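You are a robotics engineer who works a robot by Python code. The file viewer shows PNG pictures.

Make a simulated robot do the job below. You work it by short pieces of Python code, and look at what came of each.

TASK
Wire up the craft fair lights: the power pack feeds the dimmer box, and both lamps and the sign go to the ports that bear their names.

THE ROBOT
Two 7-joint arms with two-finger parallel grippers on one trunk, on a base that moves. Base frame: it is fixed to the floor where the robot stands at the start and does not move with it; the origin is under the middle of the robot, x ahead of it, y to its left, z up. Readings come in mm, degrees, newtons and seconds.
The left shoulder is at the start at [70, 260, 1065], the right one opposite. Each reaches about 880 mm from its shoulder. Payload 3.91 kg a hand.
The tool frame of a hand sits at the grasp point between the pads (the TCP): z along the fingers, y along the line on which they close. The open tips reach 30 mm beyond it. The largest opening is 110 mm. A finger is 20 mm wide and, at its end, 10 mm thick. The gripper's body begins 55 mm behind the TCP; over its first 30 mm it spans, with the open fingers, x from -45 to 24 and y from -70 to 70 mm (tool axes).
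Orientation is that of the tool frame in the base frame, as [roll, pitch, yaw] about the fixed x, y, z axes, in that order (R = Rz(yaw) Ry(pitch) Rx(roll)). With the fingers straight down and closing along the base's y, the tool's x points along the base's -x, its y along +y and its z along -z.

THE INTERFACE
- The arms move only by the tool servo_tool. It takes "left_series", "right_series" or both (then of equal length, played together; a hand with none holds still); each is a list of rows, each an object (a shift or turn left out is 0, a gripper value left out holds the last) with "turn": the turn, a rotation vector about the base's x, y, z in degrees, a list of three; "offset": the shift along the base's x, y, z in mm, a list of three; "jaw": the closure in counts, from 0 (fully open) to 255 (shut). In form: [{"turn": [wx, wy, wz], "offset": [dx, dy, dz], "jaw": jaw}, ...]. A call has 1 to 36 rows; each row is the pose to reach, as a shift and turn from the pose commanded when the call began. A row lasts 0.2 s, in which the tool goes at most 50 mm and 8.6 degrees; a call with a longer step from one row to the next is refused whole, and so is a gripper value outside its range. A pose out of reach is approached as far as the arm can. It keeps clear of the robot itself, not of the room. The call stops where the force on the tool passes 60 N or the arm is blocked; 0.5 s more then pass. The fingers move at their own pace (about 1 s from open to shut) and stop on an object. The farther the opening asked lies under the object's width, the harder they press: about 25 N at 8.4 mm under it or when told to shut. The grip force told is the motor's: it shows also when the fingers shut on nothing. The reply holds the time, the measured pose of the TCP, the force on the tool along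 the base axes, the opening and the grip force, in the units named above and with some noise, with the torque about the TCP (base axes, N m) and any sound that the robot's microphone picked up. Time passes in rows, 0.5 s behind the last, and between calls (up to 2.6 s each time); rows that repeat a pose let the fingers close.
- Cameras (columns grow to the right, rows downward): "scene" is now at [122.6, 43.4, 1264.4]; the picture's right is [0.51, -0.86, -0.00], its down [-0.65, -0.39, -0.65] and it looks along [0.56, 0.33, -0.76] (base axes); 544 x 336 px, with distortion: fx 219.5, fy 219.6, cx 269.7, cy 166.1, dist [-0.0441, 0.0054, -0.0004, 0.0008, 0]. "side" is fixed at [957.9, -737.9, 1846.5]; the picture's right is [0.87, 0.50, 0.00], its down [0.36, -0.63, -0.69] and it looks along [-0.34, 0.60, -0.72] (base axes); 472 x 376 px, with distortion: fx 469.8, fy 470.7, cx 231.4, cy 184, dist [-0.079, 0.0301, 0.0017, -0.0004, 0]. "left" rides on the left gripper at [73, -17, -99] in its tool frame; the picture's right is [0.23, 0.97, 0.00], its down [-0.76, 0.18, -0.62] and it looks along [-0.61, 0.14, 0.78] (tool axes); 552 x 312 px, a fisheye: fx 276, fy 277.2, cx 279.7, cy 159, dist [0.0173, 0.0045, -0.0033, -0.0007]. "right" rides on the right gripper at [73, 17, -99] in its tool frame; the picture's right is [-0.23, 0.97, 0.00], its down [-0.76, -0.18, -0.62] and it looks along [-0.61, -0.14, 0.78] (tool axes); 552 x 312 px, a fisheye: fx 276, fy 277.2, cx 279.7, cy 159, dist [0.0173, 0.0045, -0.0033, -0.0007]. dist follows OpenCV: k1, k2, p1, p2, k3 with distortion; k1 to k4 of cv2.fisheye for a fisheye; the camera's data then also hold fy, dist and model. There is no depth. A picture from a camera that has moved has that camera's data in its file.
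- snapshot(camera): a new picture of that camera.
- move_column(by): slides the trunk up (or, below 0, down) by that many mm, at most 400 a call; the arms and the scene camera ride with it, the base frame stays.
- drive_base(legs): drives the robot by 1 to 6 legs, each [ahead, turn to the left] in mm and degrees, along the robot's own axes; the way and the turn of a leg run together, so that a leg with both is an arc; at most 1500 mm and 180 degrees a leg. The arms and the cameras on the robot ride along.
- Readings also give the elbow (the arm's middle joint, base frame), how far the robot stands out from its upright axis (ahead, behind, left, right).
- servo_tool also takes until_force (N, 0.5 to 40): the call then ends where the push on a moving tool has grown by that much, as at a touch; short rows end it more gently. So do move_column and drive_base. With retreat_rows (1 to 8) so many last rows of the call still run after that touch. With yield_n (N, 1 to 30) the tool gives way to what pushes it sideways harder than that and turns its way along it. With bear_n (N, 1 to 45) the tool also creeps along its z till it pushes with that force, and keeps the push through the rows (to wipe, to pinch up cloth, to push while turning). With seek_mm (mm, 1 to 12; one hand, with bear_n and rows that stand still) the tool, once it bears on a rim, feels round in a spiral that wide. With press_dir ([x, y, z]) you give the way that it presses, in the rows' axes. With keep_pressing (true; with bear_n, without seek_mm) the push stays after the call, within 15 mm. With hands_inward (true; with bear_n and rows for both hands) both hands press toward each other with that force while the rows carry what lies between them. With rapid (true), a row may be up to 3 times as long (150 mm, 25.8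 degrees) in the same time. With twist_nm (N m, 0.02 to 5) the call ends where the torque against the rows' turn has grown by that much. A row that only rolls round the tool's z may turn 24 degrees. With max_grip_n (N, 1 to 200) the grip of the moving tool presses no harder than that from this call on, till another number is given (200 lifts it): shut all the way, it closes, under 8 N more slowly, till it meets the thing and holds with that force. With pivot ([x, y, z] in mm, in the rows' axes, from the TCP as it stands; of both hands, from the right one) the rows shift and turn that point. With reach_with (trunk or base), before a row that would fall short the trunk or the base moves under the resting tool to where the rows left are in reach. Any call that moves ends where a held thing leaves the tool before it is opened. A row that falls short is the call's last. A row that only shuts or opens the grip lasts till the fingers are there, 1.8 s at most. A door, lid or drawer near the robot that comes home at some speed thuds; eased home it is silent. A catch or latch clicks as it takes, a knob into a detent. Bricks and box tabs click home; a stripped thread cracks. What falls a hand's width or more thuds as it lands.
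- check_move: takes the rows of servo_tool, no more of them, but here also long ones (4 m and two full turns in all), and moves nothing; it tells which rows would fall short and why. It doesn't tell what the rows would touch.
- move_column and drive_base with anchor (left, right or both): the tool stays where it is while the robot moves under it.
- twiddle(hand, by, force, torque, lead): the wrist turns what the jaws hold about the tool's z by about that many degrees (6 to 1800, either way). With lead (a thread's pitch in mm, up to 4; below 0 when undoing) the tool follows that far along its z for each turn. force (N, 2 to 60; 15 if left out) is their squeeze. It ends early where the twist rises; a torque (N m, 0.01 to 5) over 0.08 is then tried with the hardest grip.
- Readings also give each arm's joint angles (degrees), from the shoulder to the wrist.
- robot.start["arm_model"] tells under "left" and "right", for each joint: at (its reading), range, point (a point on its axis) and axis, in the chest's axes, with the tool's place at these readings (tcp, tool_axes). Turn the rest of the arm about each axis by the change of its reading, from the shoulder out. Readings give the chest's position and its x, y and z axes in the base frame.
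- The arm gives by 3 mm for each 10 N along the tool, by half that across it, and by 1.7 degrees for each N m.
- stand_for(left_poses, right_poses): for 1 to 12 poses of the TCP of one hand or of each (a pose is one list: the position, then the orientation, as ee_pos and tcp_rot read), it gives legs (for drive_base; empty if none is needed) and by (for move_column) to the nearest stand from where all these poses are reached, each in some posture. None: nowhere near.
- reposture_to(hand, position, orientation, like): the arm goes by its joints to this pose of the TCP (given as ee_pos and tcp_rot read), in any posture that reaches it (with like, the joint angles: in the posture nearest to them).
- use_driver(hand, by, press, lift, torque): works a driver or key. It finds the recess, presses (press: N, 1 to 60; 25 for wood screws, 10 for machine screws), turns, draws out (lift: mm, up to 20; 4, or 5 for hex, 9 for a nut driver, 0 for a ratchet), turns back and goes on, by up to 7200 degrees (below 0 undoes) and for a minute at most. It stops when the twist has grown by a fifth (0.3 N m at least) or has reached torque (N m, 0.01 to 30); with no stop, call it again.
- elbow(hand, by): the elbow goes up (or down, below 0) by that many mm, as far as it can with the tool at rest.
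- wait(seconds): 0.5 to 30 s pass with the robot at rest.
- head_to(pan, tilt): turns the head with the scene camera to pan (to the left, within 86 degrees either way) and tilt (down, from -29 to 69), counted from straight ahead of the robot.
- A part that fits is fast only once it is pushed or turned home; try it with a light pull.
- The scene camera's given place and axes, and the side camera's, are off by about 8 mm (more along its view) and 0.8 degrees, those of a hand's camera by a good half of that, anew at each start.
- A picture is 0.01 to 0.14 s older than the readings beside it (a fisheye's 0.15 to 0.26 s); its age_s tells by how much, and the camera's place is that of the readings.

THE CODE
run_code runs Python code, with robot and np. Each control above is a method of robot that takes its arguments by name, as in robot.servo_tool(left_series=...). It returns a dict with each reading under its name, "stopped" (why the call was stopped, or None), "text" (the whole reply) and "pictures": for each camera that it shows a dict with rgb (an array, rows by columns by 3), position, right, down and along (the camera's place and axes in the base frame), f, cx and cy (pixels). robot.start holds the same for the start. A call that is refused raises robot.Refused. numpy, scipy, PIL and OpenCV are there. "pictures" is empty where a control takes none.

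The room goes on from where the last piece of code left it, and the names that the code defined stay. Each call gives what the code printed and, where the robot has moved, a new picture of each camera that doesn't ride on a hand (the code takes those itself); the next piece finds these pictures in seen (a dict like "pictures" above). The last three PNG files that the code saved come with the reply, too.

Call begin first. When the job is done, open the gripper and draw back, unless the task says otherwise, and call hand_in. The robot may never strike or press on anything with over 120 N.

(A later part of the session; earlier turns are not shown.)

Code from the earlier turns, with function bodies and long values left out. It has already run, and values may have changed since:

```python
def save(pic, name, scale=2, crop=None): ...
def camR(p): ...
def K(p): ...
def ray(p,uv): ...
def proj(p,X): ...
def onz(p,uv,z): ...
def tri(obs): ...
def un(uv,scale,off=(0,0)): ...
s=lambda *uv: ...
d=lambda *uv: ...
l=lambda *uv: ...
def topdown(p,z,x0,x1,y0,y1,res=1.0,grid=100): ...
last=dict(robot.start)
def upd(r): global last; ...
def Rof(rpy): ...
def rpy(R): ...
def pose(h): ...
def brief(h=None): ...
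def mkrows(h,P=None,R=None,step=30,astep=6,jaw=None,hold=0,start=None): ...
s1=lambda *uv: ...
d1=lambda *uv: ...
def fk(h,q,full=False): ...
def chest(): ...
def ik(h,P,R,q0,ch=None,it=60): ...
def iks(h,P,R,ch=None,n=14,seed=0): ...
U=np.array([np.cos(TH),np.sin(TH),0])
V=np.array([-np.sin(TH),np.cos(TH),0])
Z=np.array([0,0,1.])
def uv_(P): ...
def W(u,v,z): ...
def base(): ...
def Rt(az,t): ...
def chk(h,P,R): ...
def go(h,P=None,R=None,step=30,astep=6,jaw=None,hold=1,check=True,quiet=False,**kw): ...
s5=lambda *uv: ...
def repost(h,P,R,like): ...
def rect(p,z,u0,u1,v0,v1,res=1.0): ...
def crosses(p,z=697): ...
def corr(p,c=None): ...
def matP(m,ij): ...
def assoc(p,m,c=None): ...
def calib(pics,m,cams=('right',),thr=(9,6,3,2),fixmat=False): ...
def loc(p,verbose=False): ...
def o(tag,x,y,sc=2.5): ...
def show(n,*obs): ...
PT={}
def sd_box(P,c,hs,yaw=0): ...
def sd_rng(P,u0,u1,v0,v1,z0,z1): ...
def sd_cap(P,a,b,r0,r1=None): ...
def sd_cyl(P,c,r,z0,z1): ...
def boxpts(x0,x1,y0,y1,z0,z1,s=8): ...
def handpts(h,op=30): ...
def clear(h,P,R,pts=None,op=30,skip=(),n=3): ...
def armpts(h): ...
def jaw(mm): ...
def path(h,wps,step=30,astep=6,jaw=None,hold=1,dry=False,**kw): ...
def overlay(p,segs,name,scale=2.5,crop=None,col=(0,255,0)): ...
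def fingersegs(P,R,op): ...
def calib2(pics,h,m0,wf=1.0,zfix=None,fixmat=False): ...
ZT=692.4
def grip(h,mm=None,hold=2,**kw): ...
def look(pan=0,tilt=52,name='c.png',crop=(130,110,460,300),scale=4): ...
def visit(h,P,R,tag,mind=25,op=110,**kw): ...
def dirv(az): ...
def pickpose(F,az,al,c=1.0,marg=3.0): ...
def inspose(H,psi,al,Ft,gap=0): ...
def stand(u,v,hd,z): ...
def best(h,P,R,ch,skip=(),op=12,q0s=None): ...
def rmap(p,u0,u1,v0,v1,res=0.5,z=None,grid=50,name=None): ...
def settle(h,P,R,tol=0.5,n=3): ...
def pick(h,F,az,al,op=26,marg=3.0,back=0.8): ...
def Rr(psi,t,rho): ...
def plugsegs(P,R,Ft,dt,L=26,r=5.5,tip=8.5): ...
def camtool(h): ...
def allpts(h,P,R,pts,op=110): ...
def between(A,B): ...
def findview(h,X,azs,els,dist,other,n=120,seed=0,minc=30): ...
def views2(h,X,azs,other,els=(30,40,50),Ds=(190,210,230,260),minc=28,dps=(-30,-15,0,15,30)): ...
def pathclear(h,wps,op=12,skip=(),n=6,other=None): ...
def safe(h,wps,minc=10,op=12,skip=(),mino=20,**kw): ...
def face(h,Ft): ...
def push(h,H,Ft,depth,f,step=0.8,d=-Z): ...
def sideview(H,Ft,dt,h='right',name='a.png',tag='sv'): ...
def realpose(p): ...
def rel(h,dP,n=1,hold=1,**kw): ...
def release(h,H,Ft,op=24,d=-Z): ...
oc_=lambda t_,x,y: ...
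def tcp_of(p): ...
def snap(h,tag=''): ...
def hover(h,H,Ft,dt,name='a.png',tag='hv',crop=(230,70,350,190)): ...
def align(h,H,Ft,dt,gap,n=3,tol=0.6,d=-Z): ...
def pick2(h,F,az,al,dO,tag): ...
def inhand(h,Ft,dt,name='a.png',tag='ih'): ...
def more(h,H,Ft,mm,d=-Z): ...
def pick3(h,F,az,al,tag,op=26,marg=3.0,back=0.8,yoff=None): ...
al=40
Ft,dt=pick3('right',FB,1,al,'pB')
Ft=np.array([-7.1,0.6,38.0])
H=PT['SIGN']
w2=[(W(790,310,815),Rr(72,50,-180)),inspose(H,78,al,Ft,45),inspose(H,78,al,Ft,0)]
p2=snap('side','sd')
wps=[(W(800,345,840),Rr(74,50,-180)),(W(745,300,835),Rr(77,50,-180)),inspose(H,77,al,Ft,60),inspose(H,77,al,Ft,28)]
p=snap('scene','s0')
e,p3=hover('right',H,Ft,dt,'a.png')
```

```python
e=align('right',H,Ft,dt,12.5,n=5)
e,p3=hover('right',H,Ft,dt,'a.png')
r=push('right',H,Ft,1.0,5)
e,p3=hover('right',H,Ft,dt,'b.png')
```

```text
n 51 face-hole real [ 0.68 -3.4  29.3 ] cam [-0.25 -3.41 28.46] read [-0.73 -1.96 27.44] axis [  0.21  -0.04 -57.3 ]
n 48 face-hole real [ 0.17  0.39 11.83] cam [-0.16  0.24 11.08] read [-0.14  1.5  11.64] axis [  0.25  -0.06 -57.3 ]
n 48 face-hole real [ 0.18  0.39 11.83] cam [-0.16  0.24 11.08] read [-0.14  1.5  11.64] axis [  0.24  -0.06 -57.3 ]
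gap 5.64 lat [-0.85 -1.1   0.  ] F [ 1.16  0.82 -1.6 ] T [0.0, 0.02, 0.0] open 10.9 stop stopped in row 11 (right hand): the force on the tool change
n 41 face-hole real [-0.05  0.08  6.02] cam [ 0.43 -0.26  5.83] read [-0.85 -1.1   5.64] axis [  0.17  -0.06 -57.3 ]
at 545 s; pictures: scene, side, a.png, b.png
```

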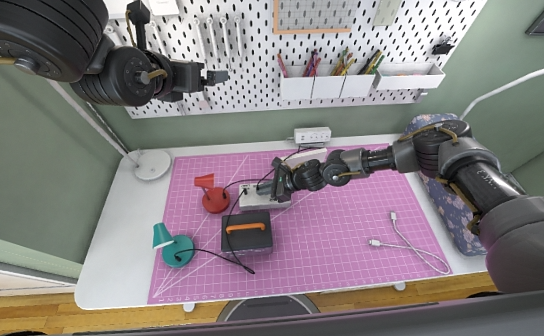

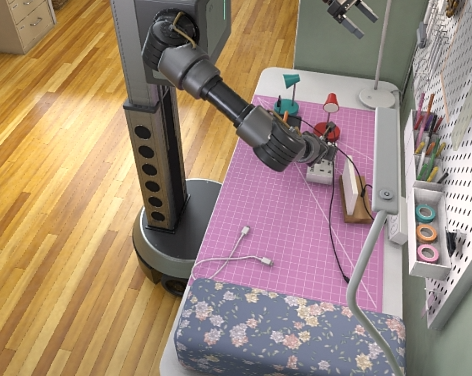

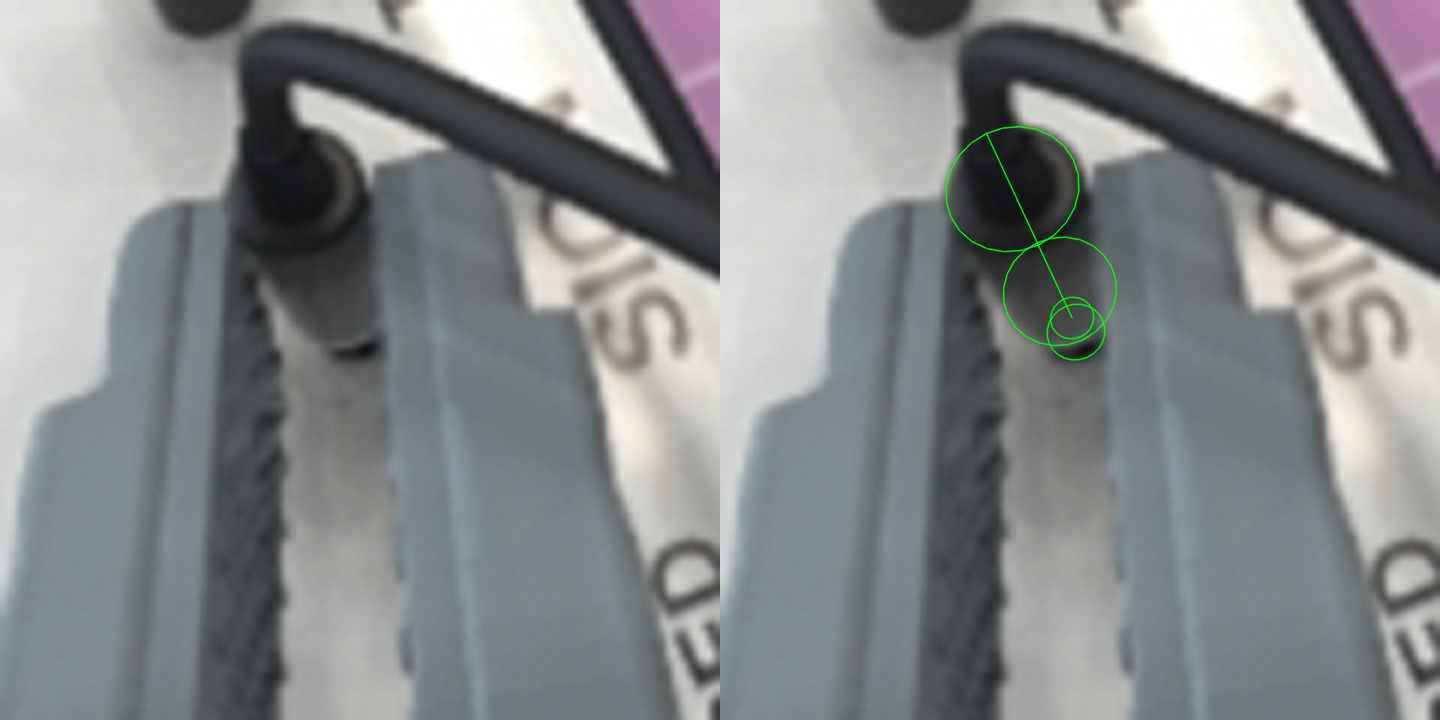

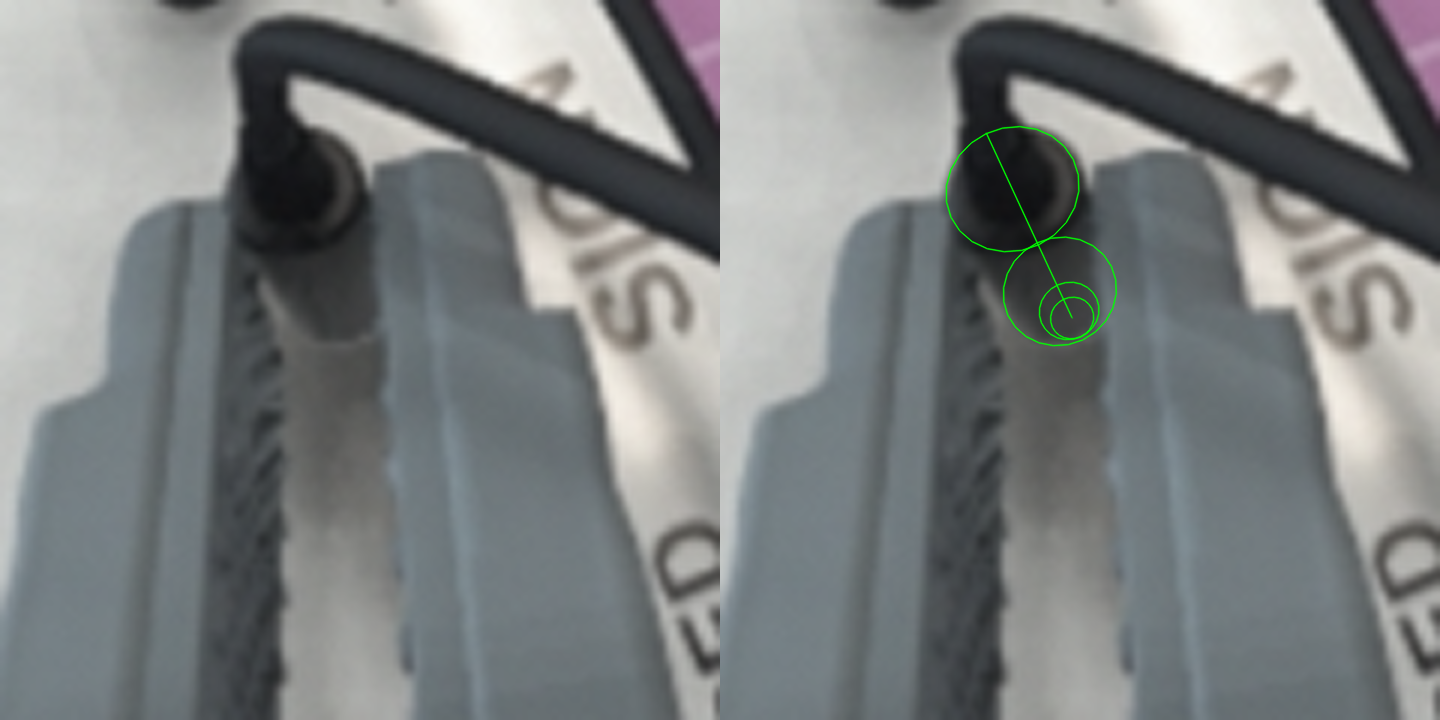

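```python
r=push('right',H,Ft,3.5,13)
e,p3=hover('right',H,Ft,dt,None)
more('right',H,Ft,1.5)
e,p3=hover('right',H,Ft,dt,'b.png')
```

```text
gap 0.10 lat [-0.65  0.72  0.  ] F [-1.06 -1.57  7.6 ] T [0.17, 0.0, 0.03] open 10.9 stop 
['heard: snap']
n 41 face-hole real [-0.06  0.04  1.52] cam [ 0.2  -0.24  0.41] read [-0.65  0.72  0.1 ] axis [  0.37   0.45 -57.3 ]
[-0.82 -0.47 -0.9 ] F [-1.3  -1.17  9.93] [] None
n 43 face-hole real [0.   0.08 0.04] cam [ 0.2   0.08 -0.09] read [-0.82 -0.47 -0.9 ] axis [  0.41   0.52 -57.3 ]
at 549 s; pictures: scene, side, b.png
```

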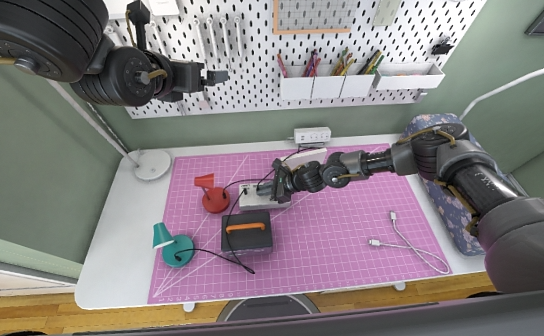

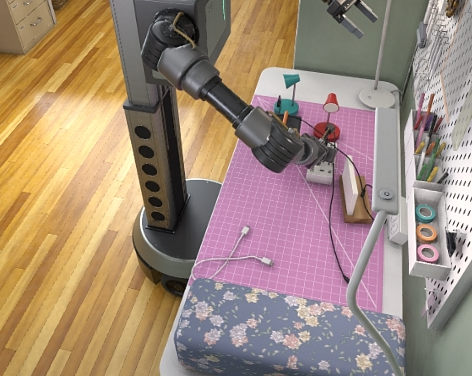

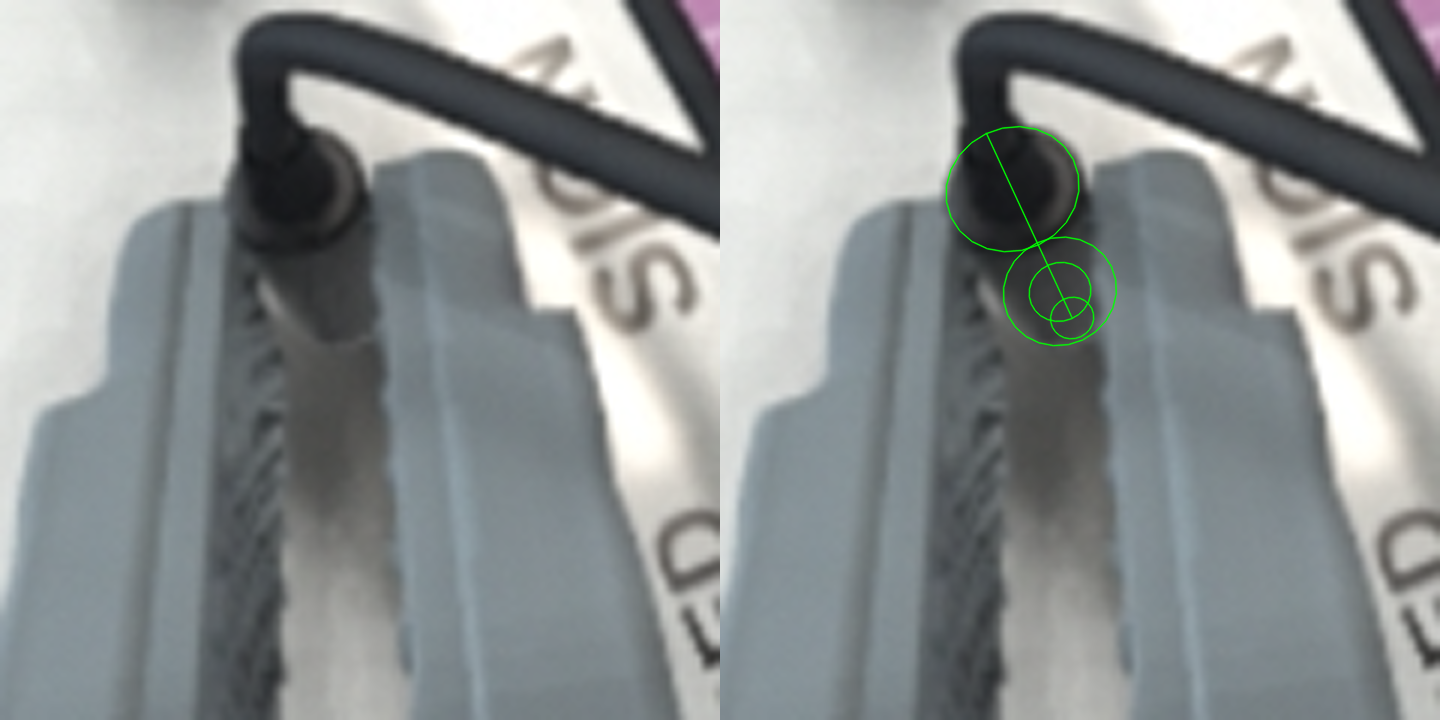

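```python
release('right',H,Ft,op=22)
P,R=pose('right')
r=safe('right',[(P-80*R[:,2],R)],minc=8,op=30,step=8,skip=[('fing','dimmer')],until_force=5)
p3=snap('right','r0'); save(p3,'c.png',2.5)
r=safe('right',[(W(680,130,880),Rr(65,50,-180))],minc=15,op=30,step=15,until_force=5)
p3=snap('right','r1'); save(p3,'a.png',2.5)
```

```text
gap -0.93 F [ 0.31 -0.37  4.31] []
 gap -0.97 F [1.62 0.16 2.63] []
 gap -0.92 F [ 2.07 -0.11  1.02] []
 gap -0.95 F [ 0.44 -0.76 -1.42] []
right open 21.7 gf 0.1 F [1.  0.8 0. ] stop None
([(20, 'body', 'panel'), (28, 'body', 'pack'), (41, 'body', 'dimmer'), (53, 'fing', 'pack')], 'jointmargin', 39, 'other arm', 237)
right uvz [718.36 205.19 815.4 ] F [ 0.1 -0.3 -0.1] open 21.7 q [  72   35 -118  100   -7   -3 -115] stop None []
([(62, 'body', 'panel'), (62, 'fing', 'pack'), (65, 'fing', 'panel'), (88, 'fing', 'dimmer')], 'jointmargin', 24, 'other arm', 238)
right uvz [679.35 131.12 879.9 ] F [-0.1 -0.1  0.1] open 21.7 q [  77   51 -119  121   -6  -17 -111] stop None []
at 563 s; pictures: scene, side, c.png, a.png
```

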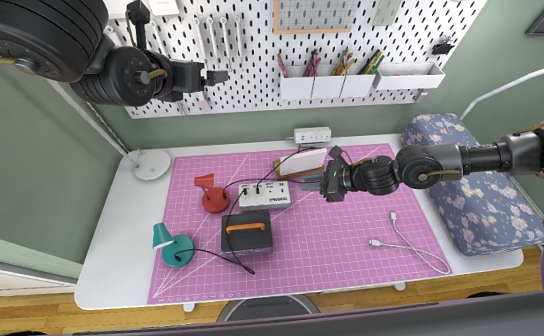

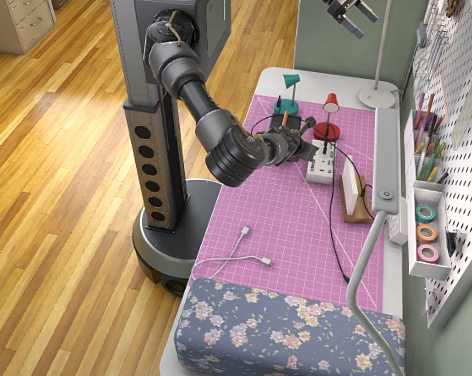

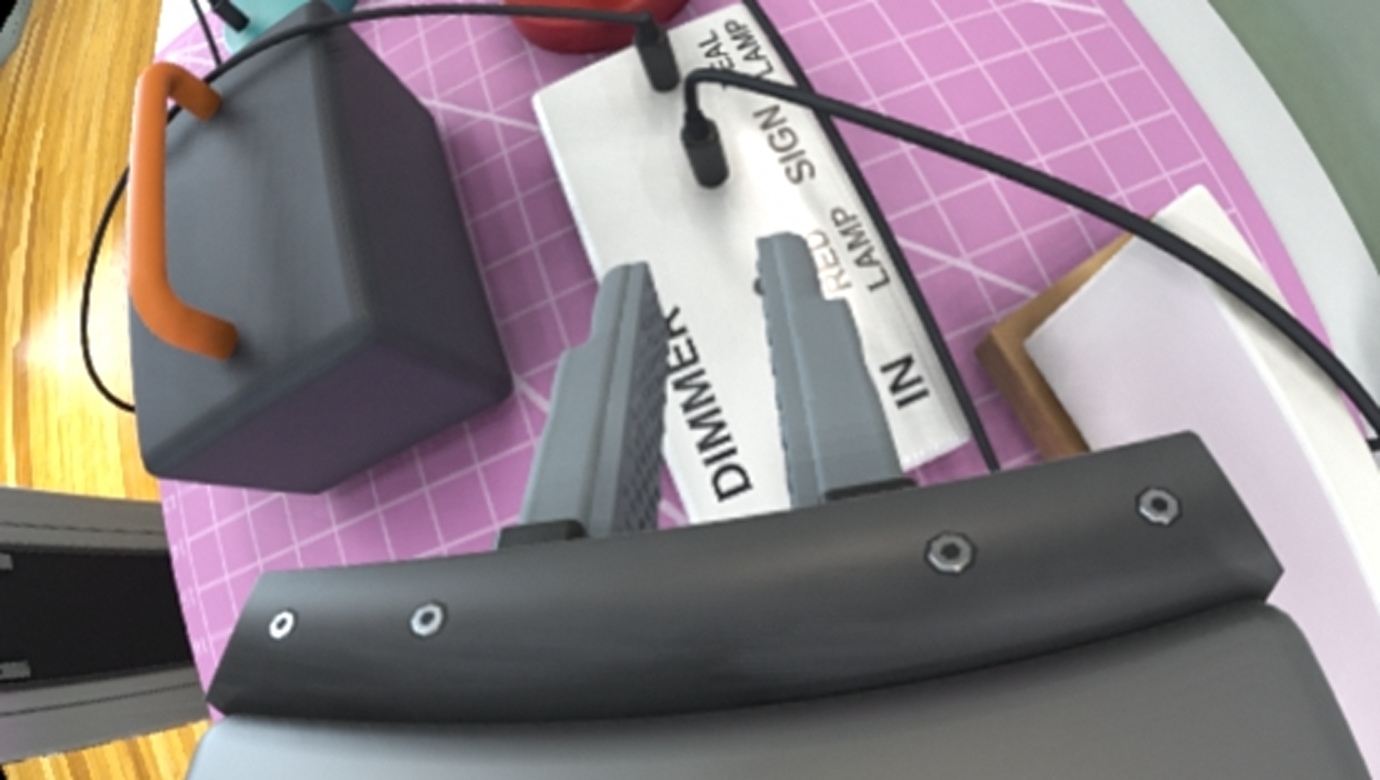

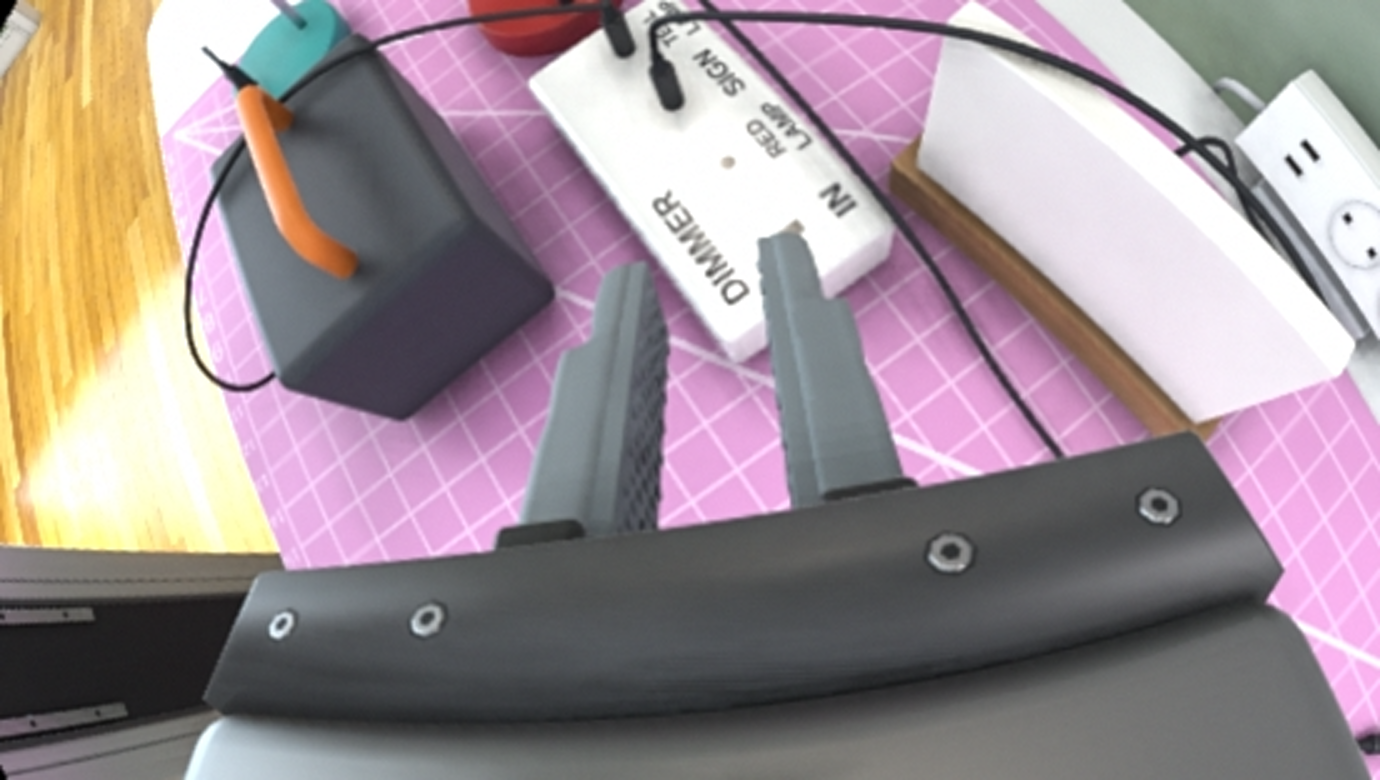

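```python
r=safe('right',[(W(720,-20,880),Rr(30,40,-180)),(W(835,-200,800),Rr(0,22,-180))],minc=20,op=30,step=22,jaw=jaw(26))
p3=snap('right','g2'); save(p3,'c.png',2.5); rmap(loc(p3),820,930,-255,-145,0.125,ZT+5.6,grid=20,name='a.png')
```

```text
([(43, 'cam', 'bins'), (72, 'body', 'cushion'), (76, 'fing', 'table'), (104, 'fing', 'panel')], 'jointmargin', 21, 'other arm', 278)
right uvz [ 833.14 -201.16  800.2 ] F [-0.1 -0.1  0.3] open 26.1 q [  81   51 -118   75  -34   -6  -64] stop None []
at 567 s; pictures: scene, side, c.png, a.png
```

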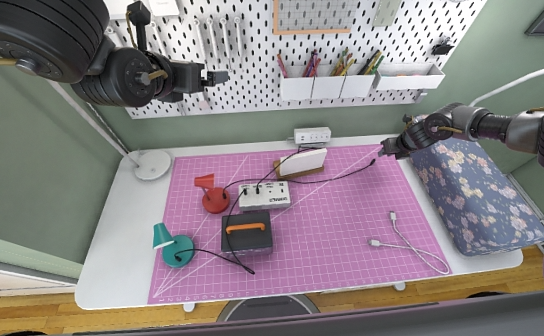

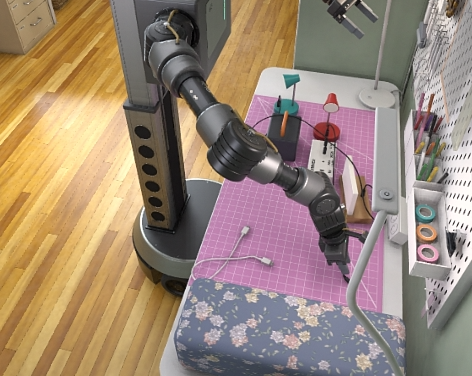

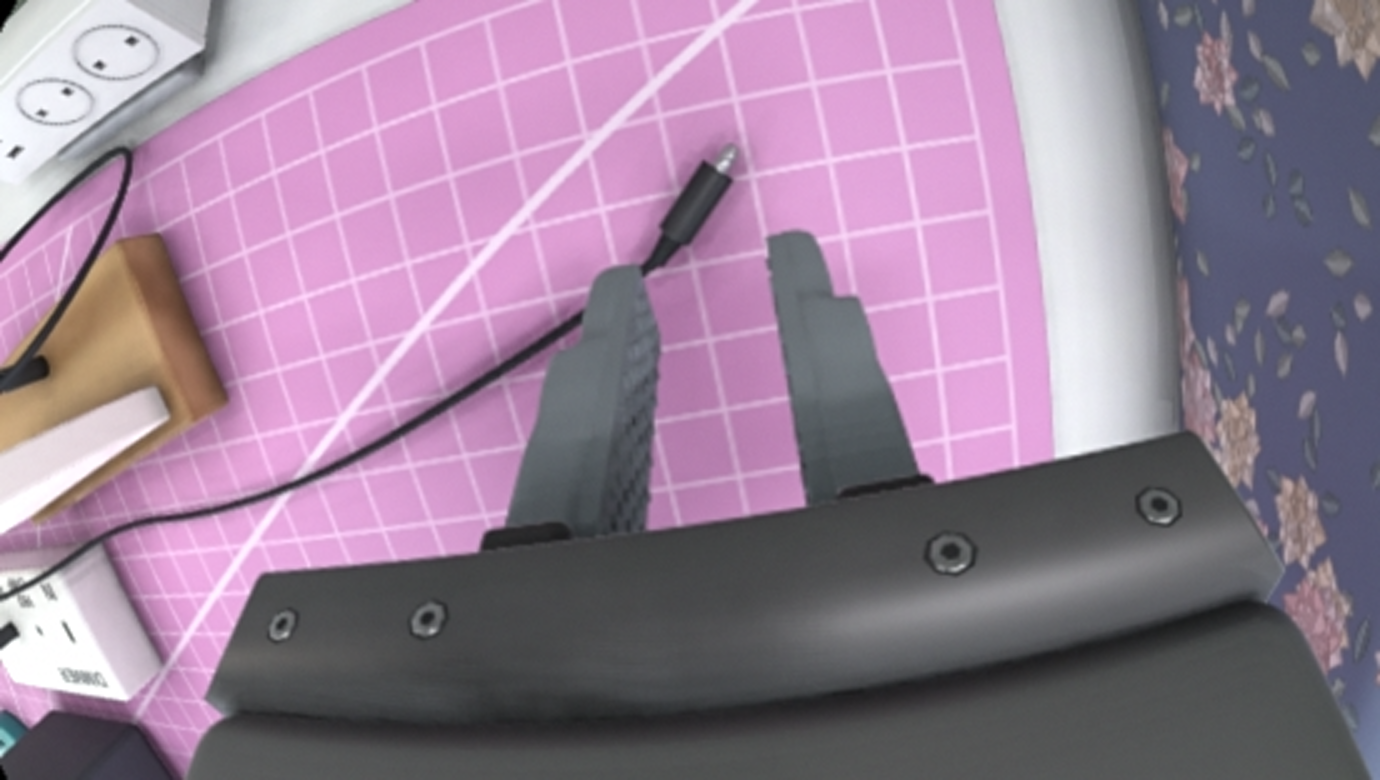

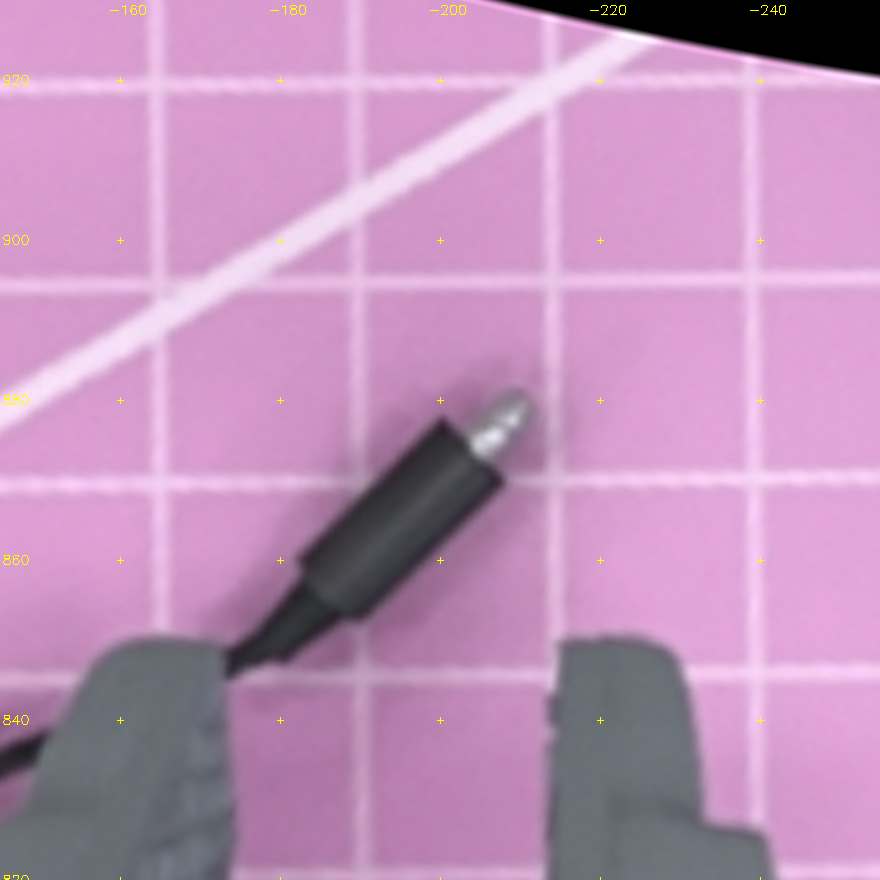

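```python
FC=W(873.8,-204.2,ZT+5.6); azC=-45.5
P,R_,_,_=pickpose(FC,azC,al)
r=safe('right',[(W(800,-170,850),Rr(-10,28,-180)),(None,Rr(-15,28,-90))],minc=20,op=30,step=25,astep=7.5)
r=safe('right',[(None,Rr(-30,35,0)),(P+25*Z,R_)],minc=20,op=30,step=20,astep=7.5,skip=[('fing','table')])
p3=snap('right','g3'); save(p3,'c.png',2.5); rmap(loc(p3),820,930,-255,-145,0.125,ZT+5.6,grid=20,name='a.png')
```

```text
([(53, 'cam', 'bins'), (76, 'body', 'cushion'), (85, 'fing', 'table'), (98, 'body', 'bins')], 'jointmargin', 26, 'other arm', 410)
right uvz [ 803.22 -170.97  849.2 ] F [ 0.2 -0.2  0.3] open 26.1 q [  76   58 -101   95  -48  -30   44] stop None []
([(59, 'cam', 'table'), (82, 'body', 'table'), (93, 'body', 'bins'), (95, 'cam', 'panel')], 'jointmargin', 20, 'other arm', 410)
right uvz [ 851.23 -182.73  749.3 ] F [-0.7  0.2 -0.3] open 26.1 q [ 56  41 -86  69 -40 -52 145] stop None []
at 575 s; pictures: scene, side, c.png, a.png
```

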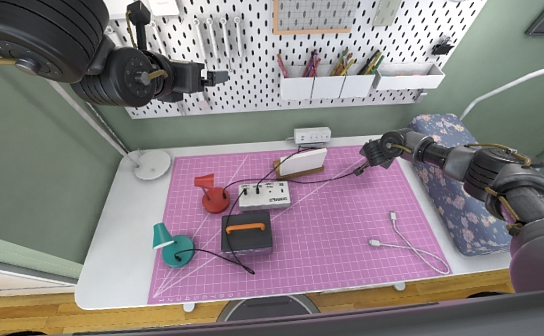

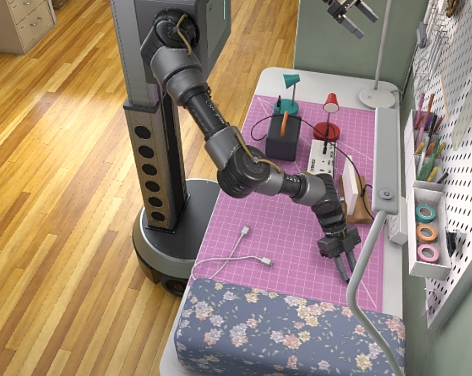

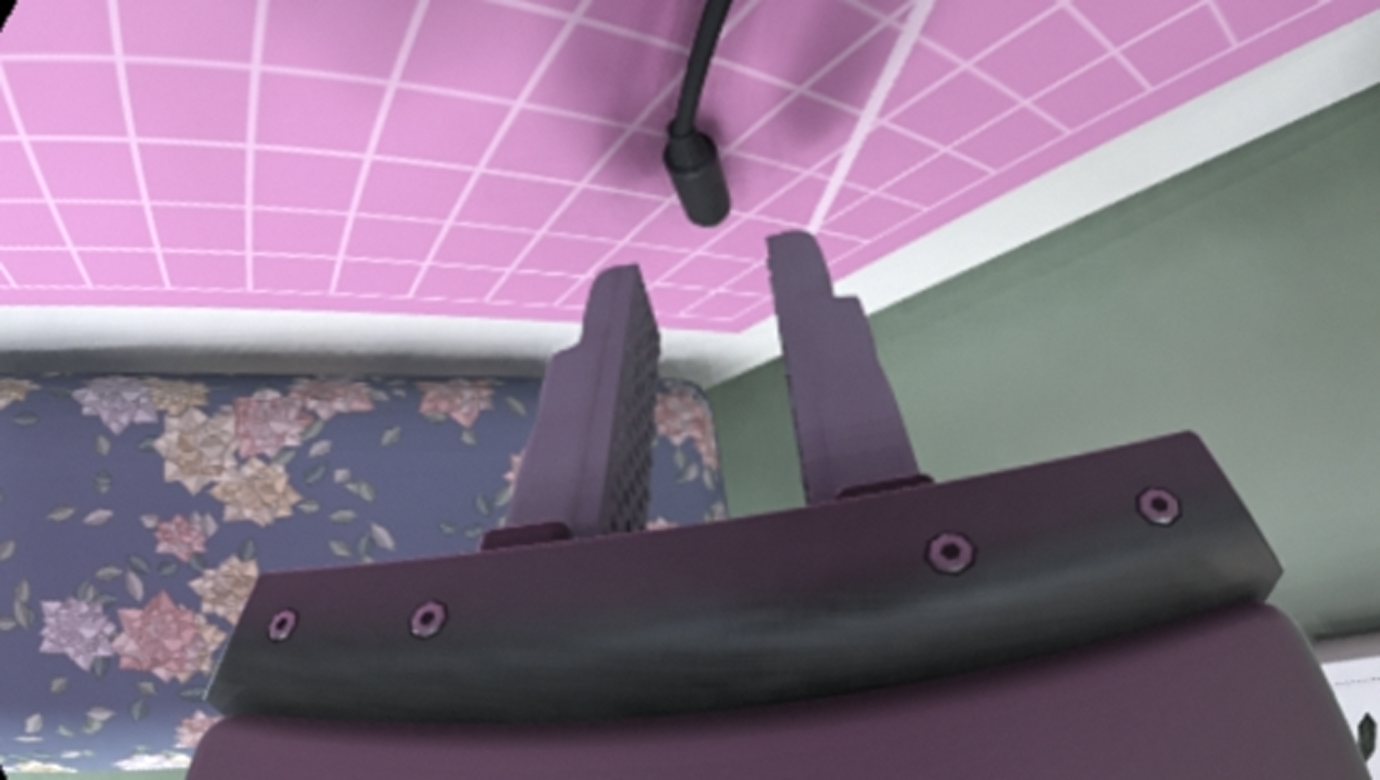

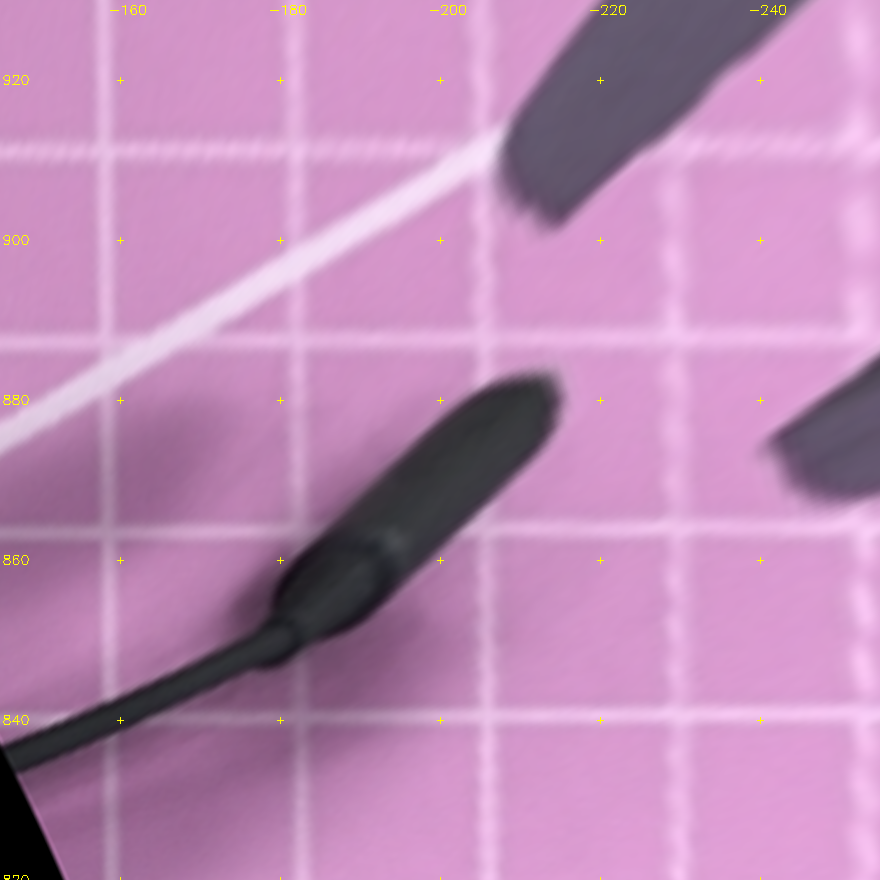

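```python
Ft,dt=pick3('right',FC,azC,al,'pC')
inhand('right',Ft,dt,'a.png')
rel('right',20*Z+8*V-8*U,n=3)
p3=inhand('right',Ft,dt,'b.png'); save(p3,'c.png',2.5)
```

```text
right uvz [ 852.44 -182.85  729.  ] F [ 0.2  0.6 -1.1] open 26.1 q [ 56  39 -89  65 -37 -50 145] stop None []
hover err [-0.32 -0.13  1.8 ] 43
touch True 2.1907906095652834
right open 10.5 gf 25.5 F [-0.4  0.1  0. ] stop None
Ft by camera [-6.59  0.2  37.34] 40
at 581 s; pictures: scene, side, a.png, b.png, c.png
```

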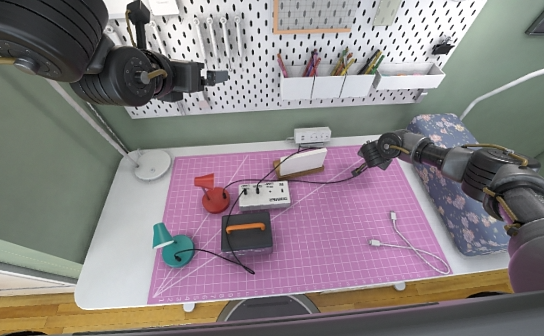

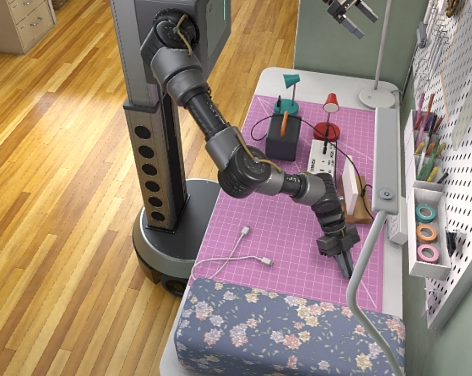

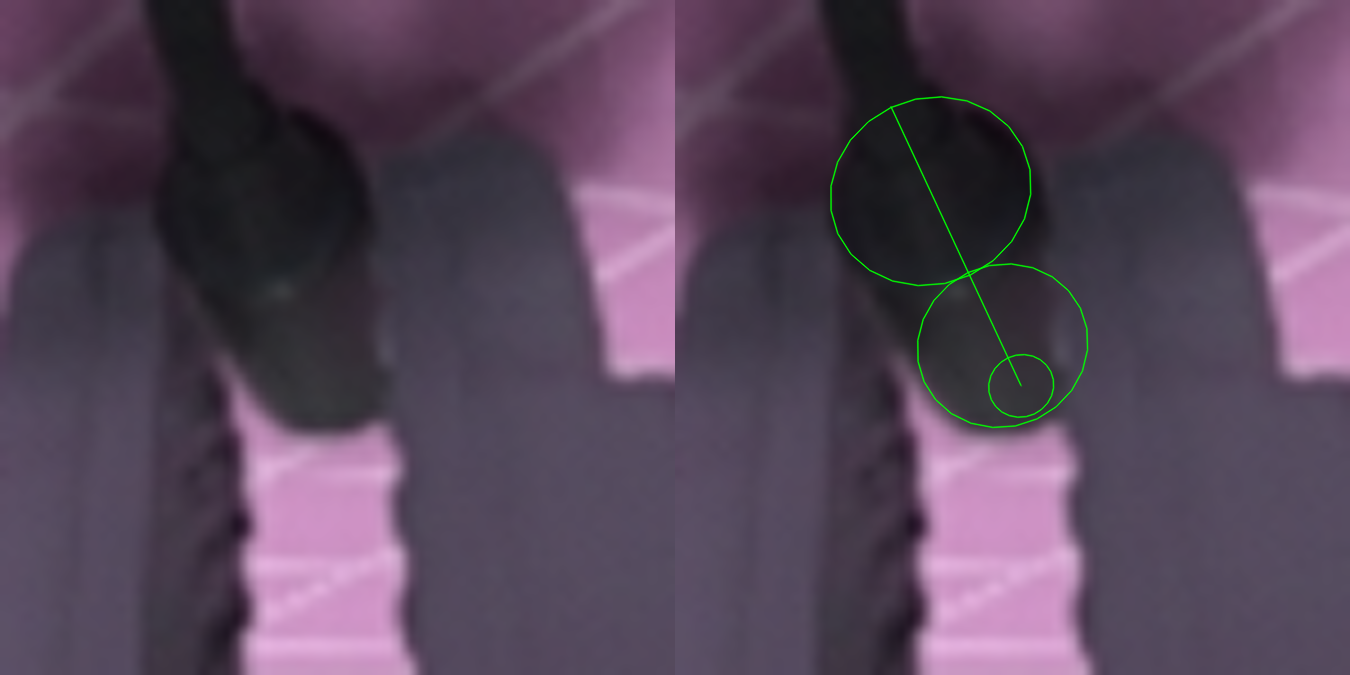

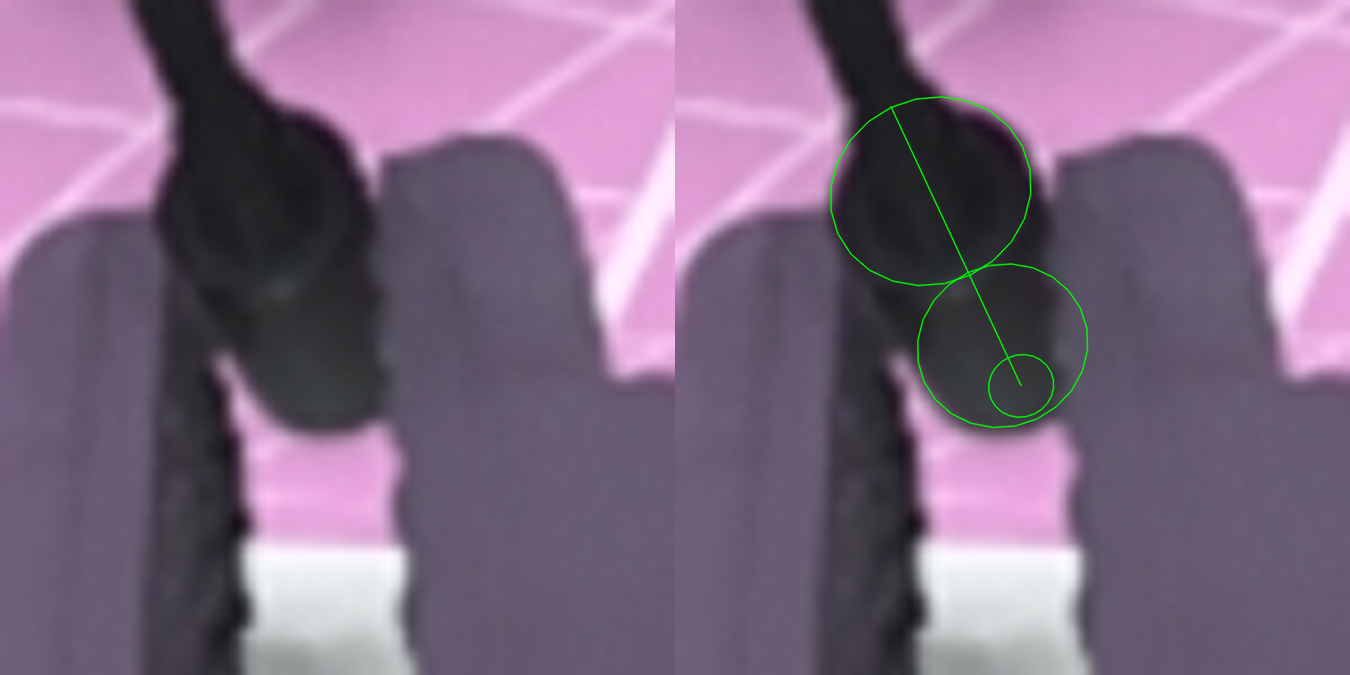

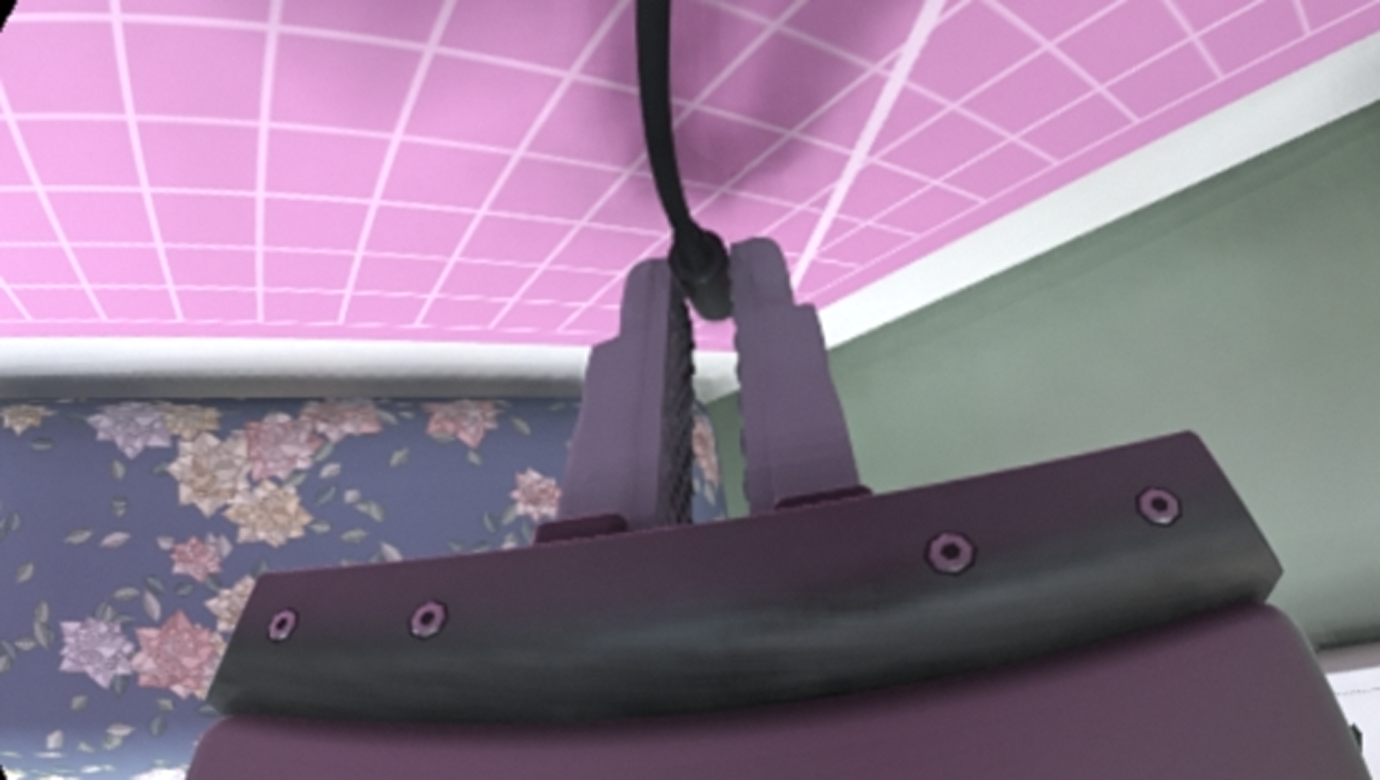

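```python
Ft=np.array([-7.2,0.6,37.1])
r=safe('right',[(W(790,-130,810),Rr(-10,45,0)),(W(760,-80,850),Rr(40,50,0)),(W(750,-70,850),Rr(85,50,0))],minc=20,step=20,astep=6,skip=[('fing','table')])
p=snap('scene','s0'); save(p,'a.png',5,(200,100,470,280))
r=safe('right',[(None,Rr(85,50,-90))],minc=20,astep=7)
r=safe('right',[(None,Rr(85,50,-180))],minc=20,astep=7)
p=snap('scene','s0'); save(p,'b.png',5,(200,100,470,280))
p3=snap('right','g3'); save(p3,'c.png',2.5)
```

```text
([(64, 'cam', 'table'), (87, 'body', 'table'), (95, 'body', 'panel'), (104, 'fing', 'panel')], 'jointmargin', 30, 'other arm', 410)
right uvz [750.12 -70.21 852.2 ] F [0.4 0.2 0.1] open 10.5 q [  80   57 -120   81  -20   42   43] stop None []
([(91, 'cam', 'bins'), (105, 'fing', 'panel'), (114, 'cam', 'cushion'), (116, 'j5', 'cushion')], 'jointmargin', 38, 'other arm', 410)
right uvz [749.79 -70.64 852.  ] F [ 0.2  0.  -0.2] open 10.5 q [  83   56 -126   82  -14   42  -44] stop None []
([(88, 'cam', 'bins'), (105, 'fing', 'panel'), (114, 'j5', 'cushion'), (122, 'wrist', 'cushion')], 'jointmargin', 28, 'other arm', 410)
right uvz [750.09 -72.18 850.3 ] F [-0.1 -0.6  1. ] open 11.0 q [  83   56 -126   81  -14   42 -134] stop None []
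at 592 s; pictures: scene, side, a.png, b.png, c.png
```

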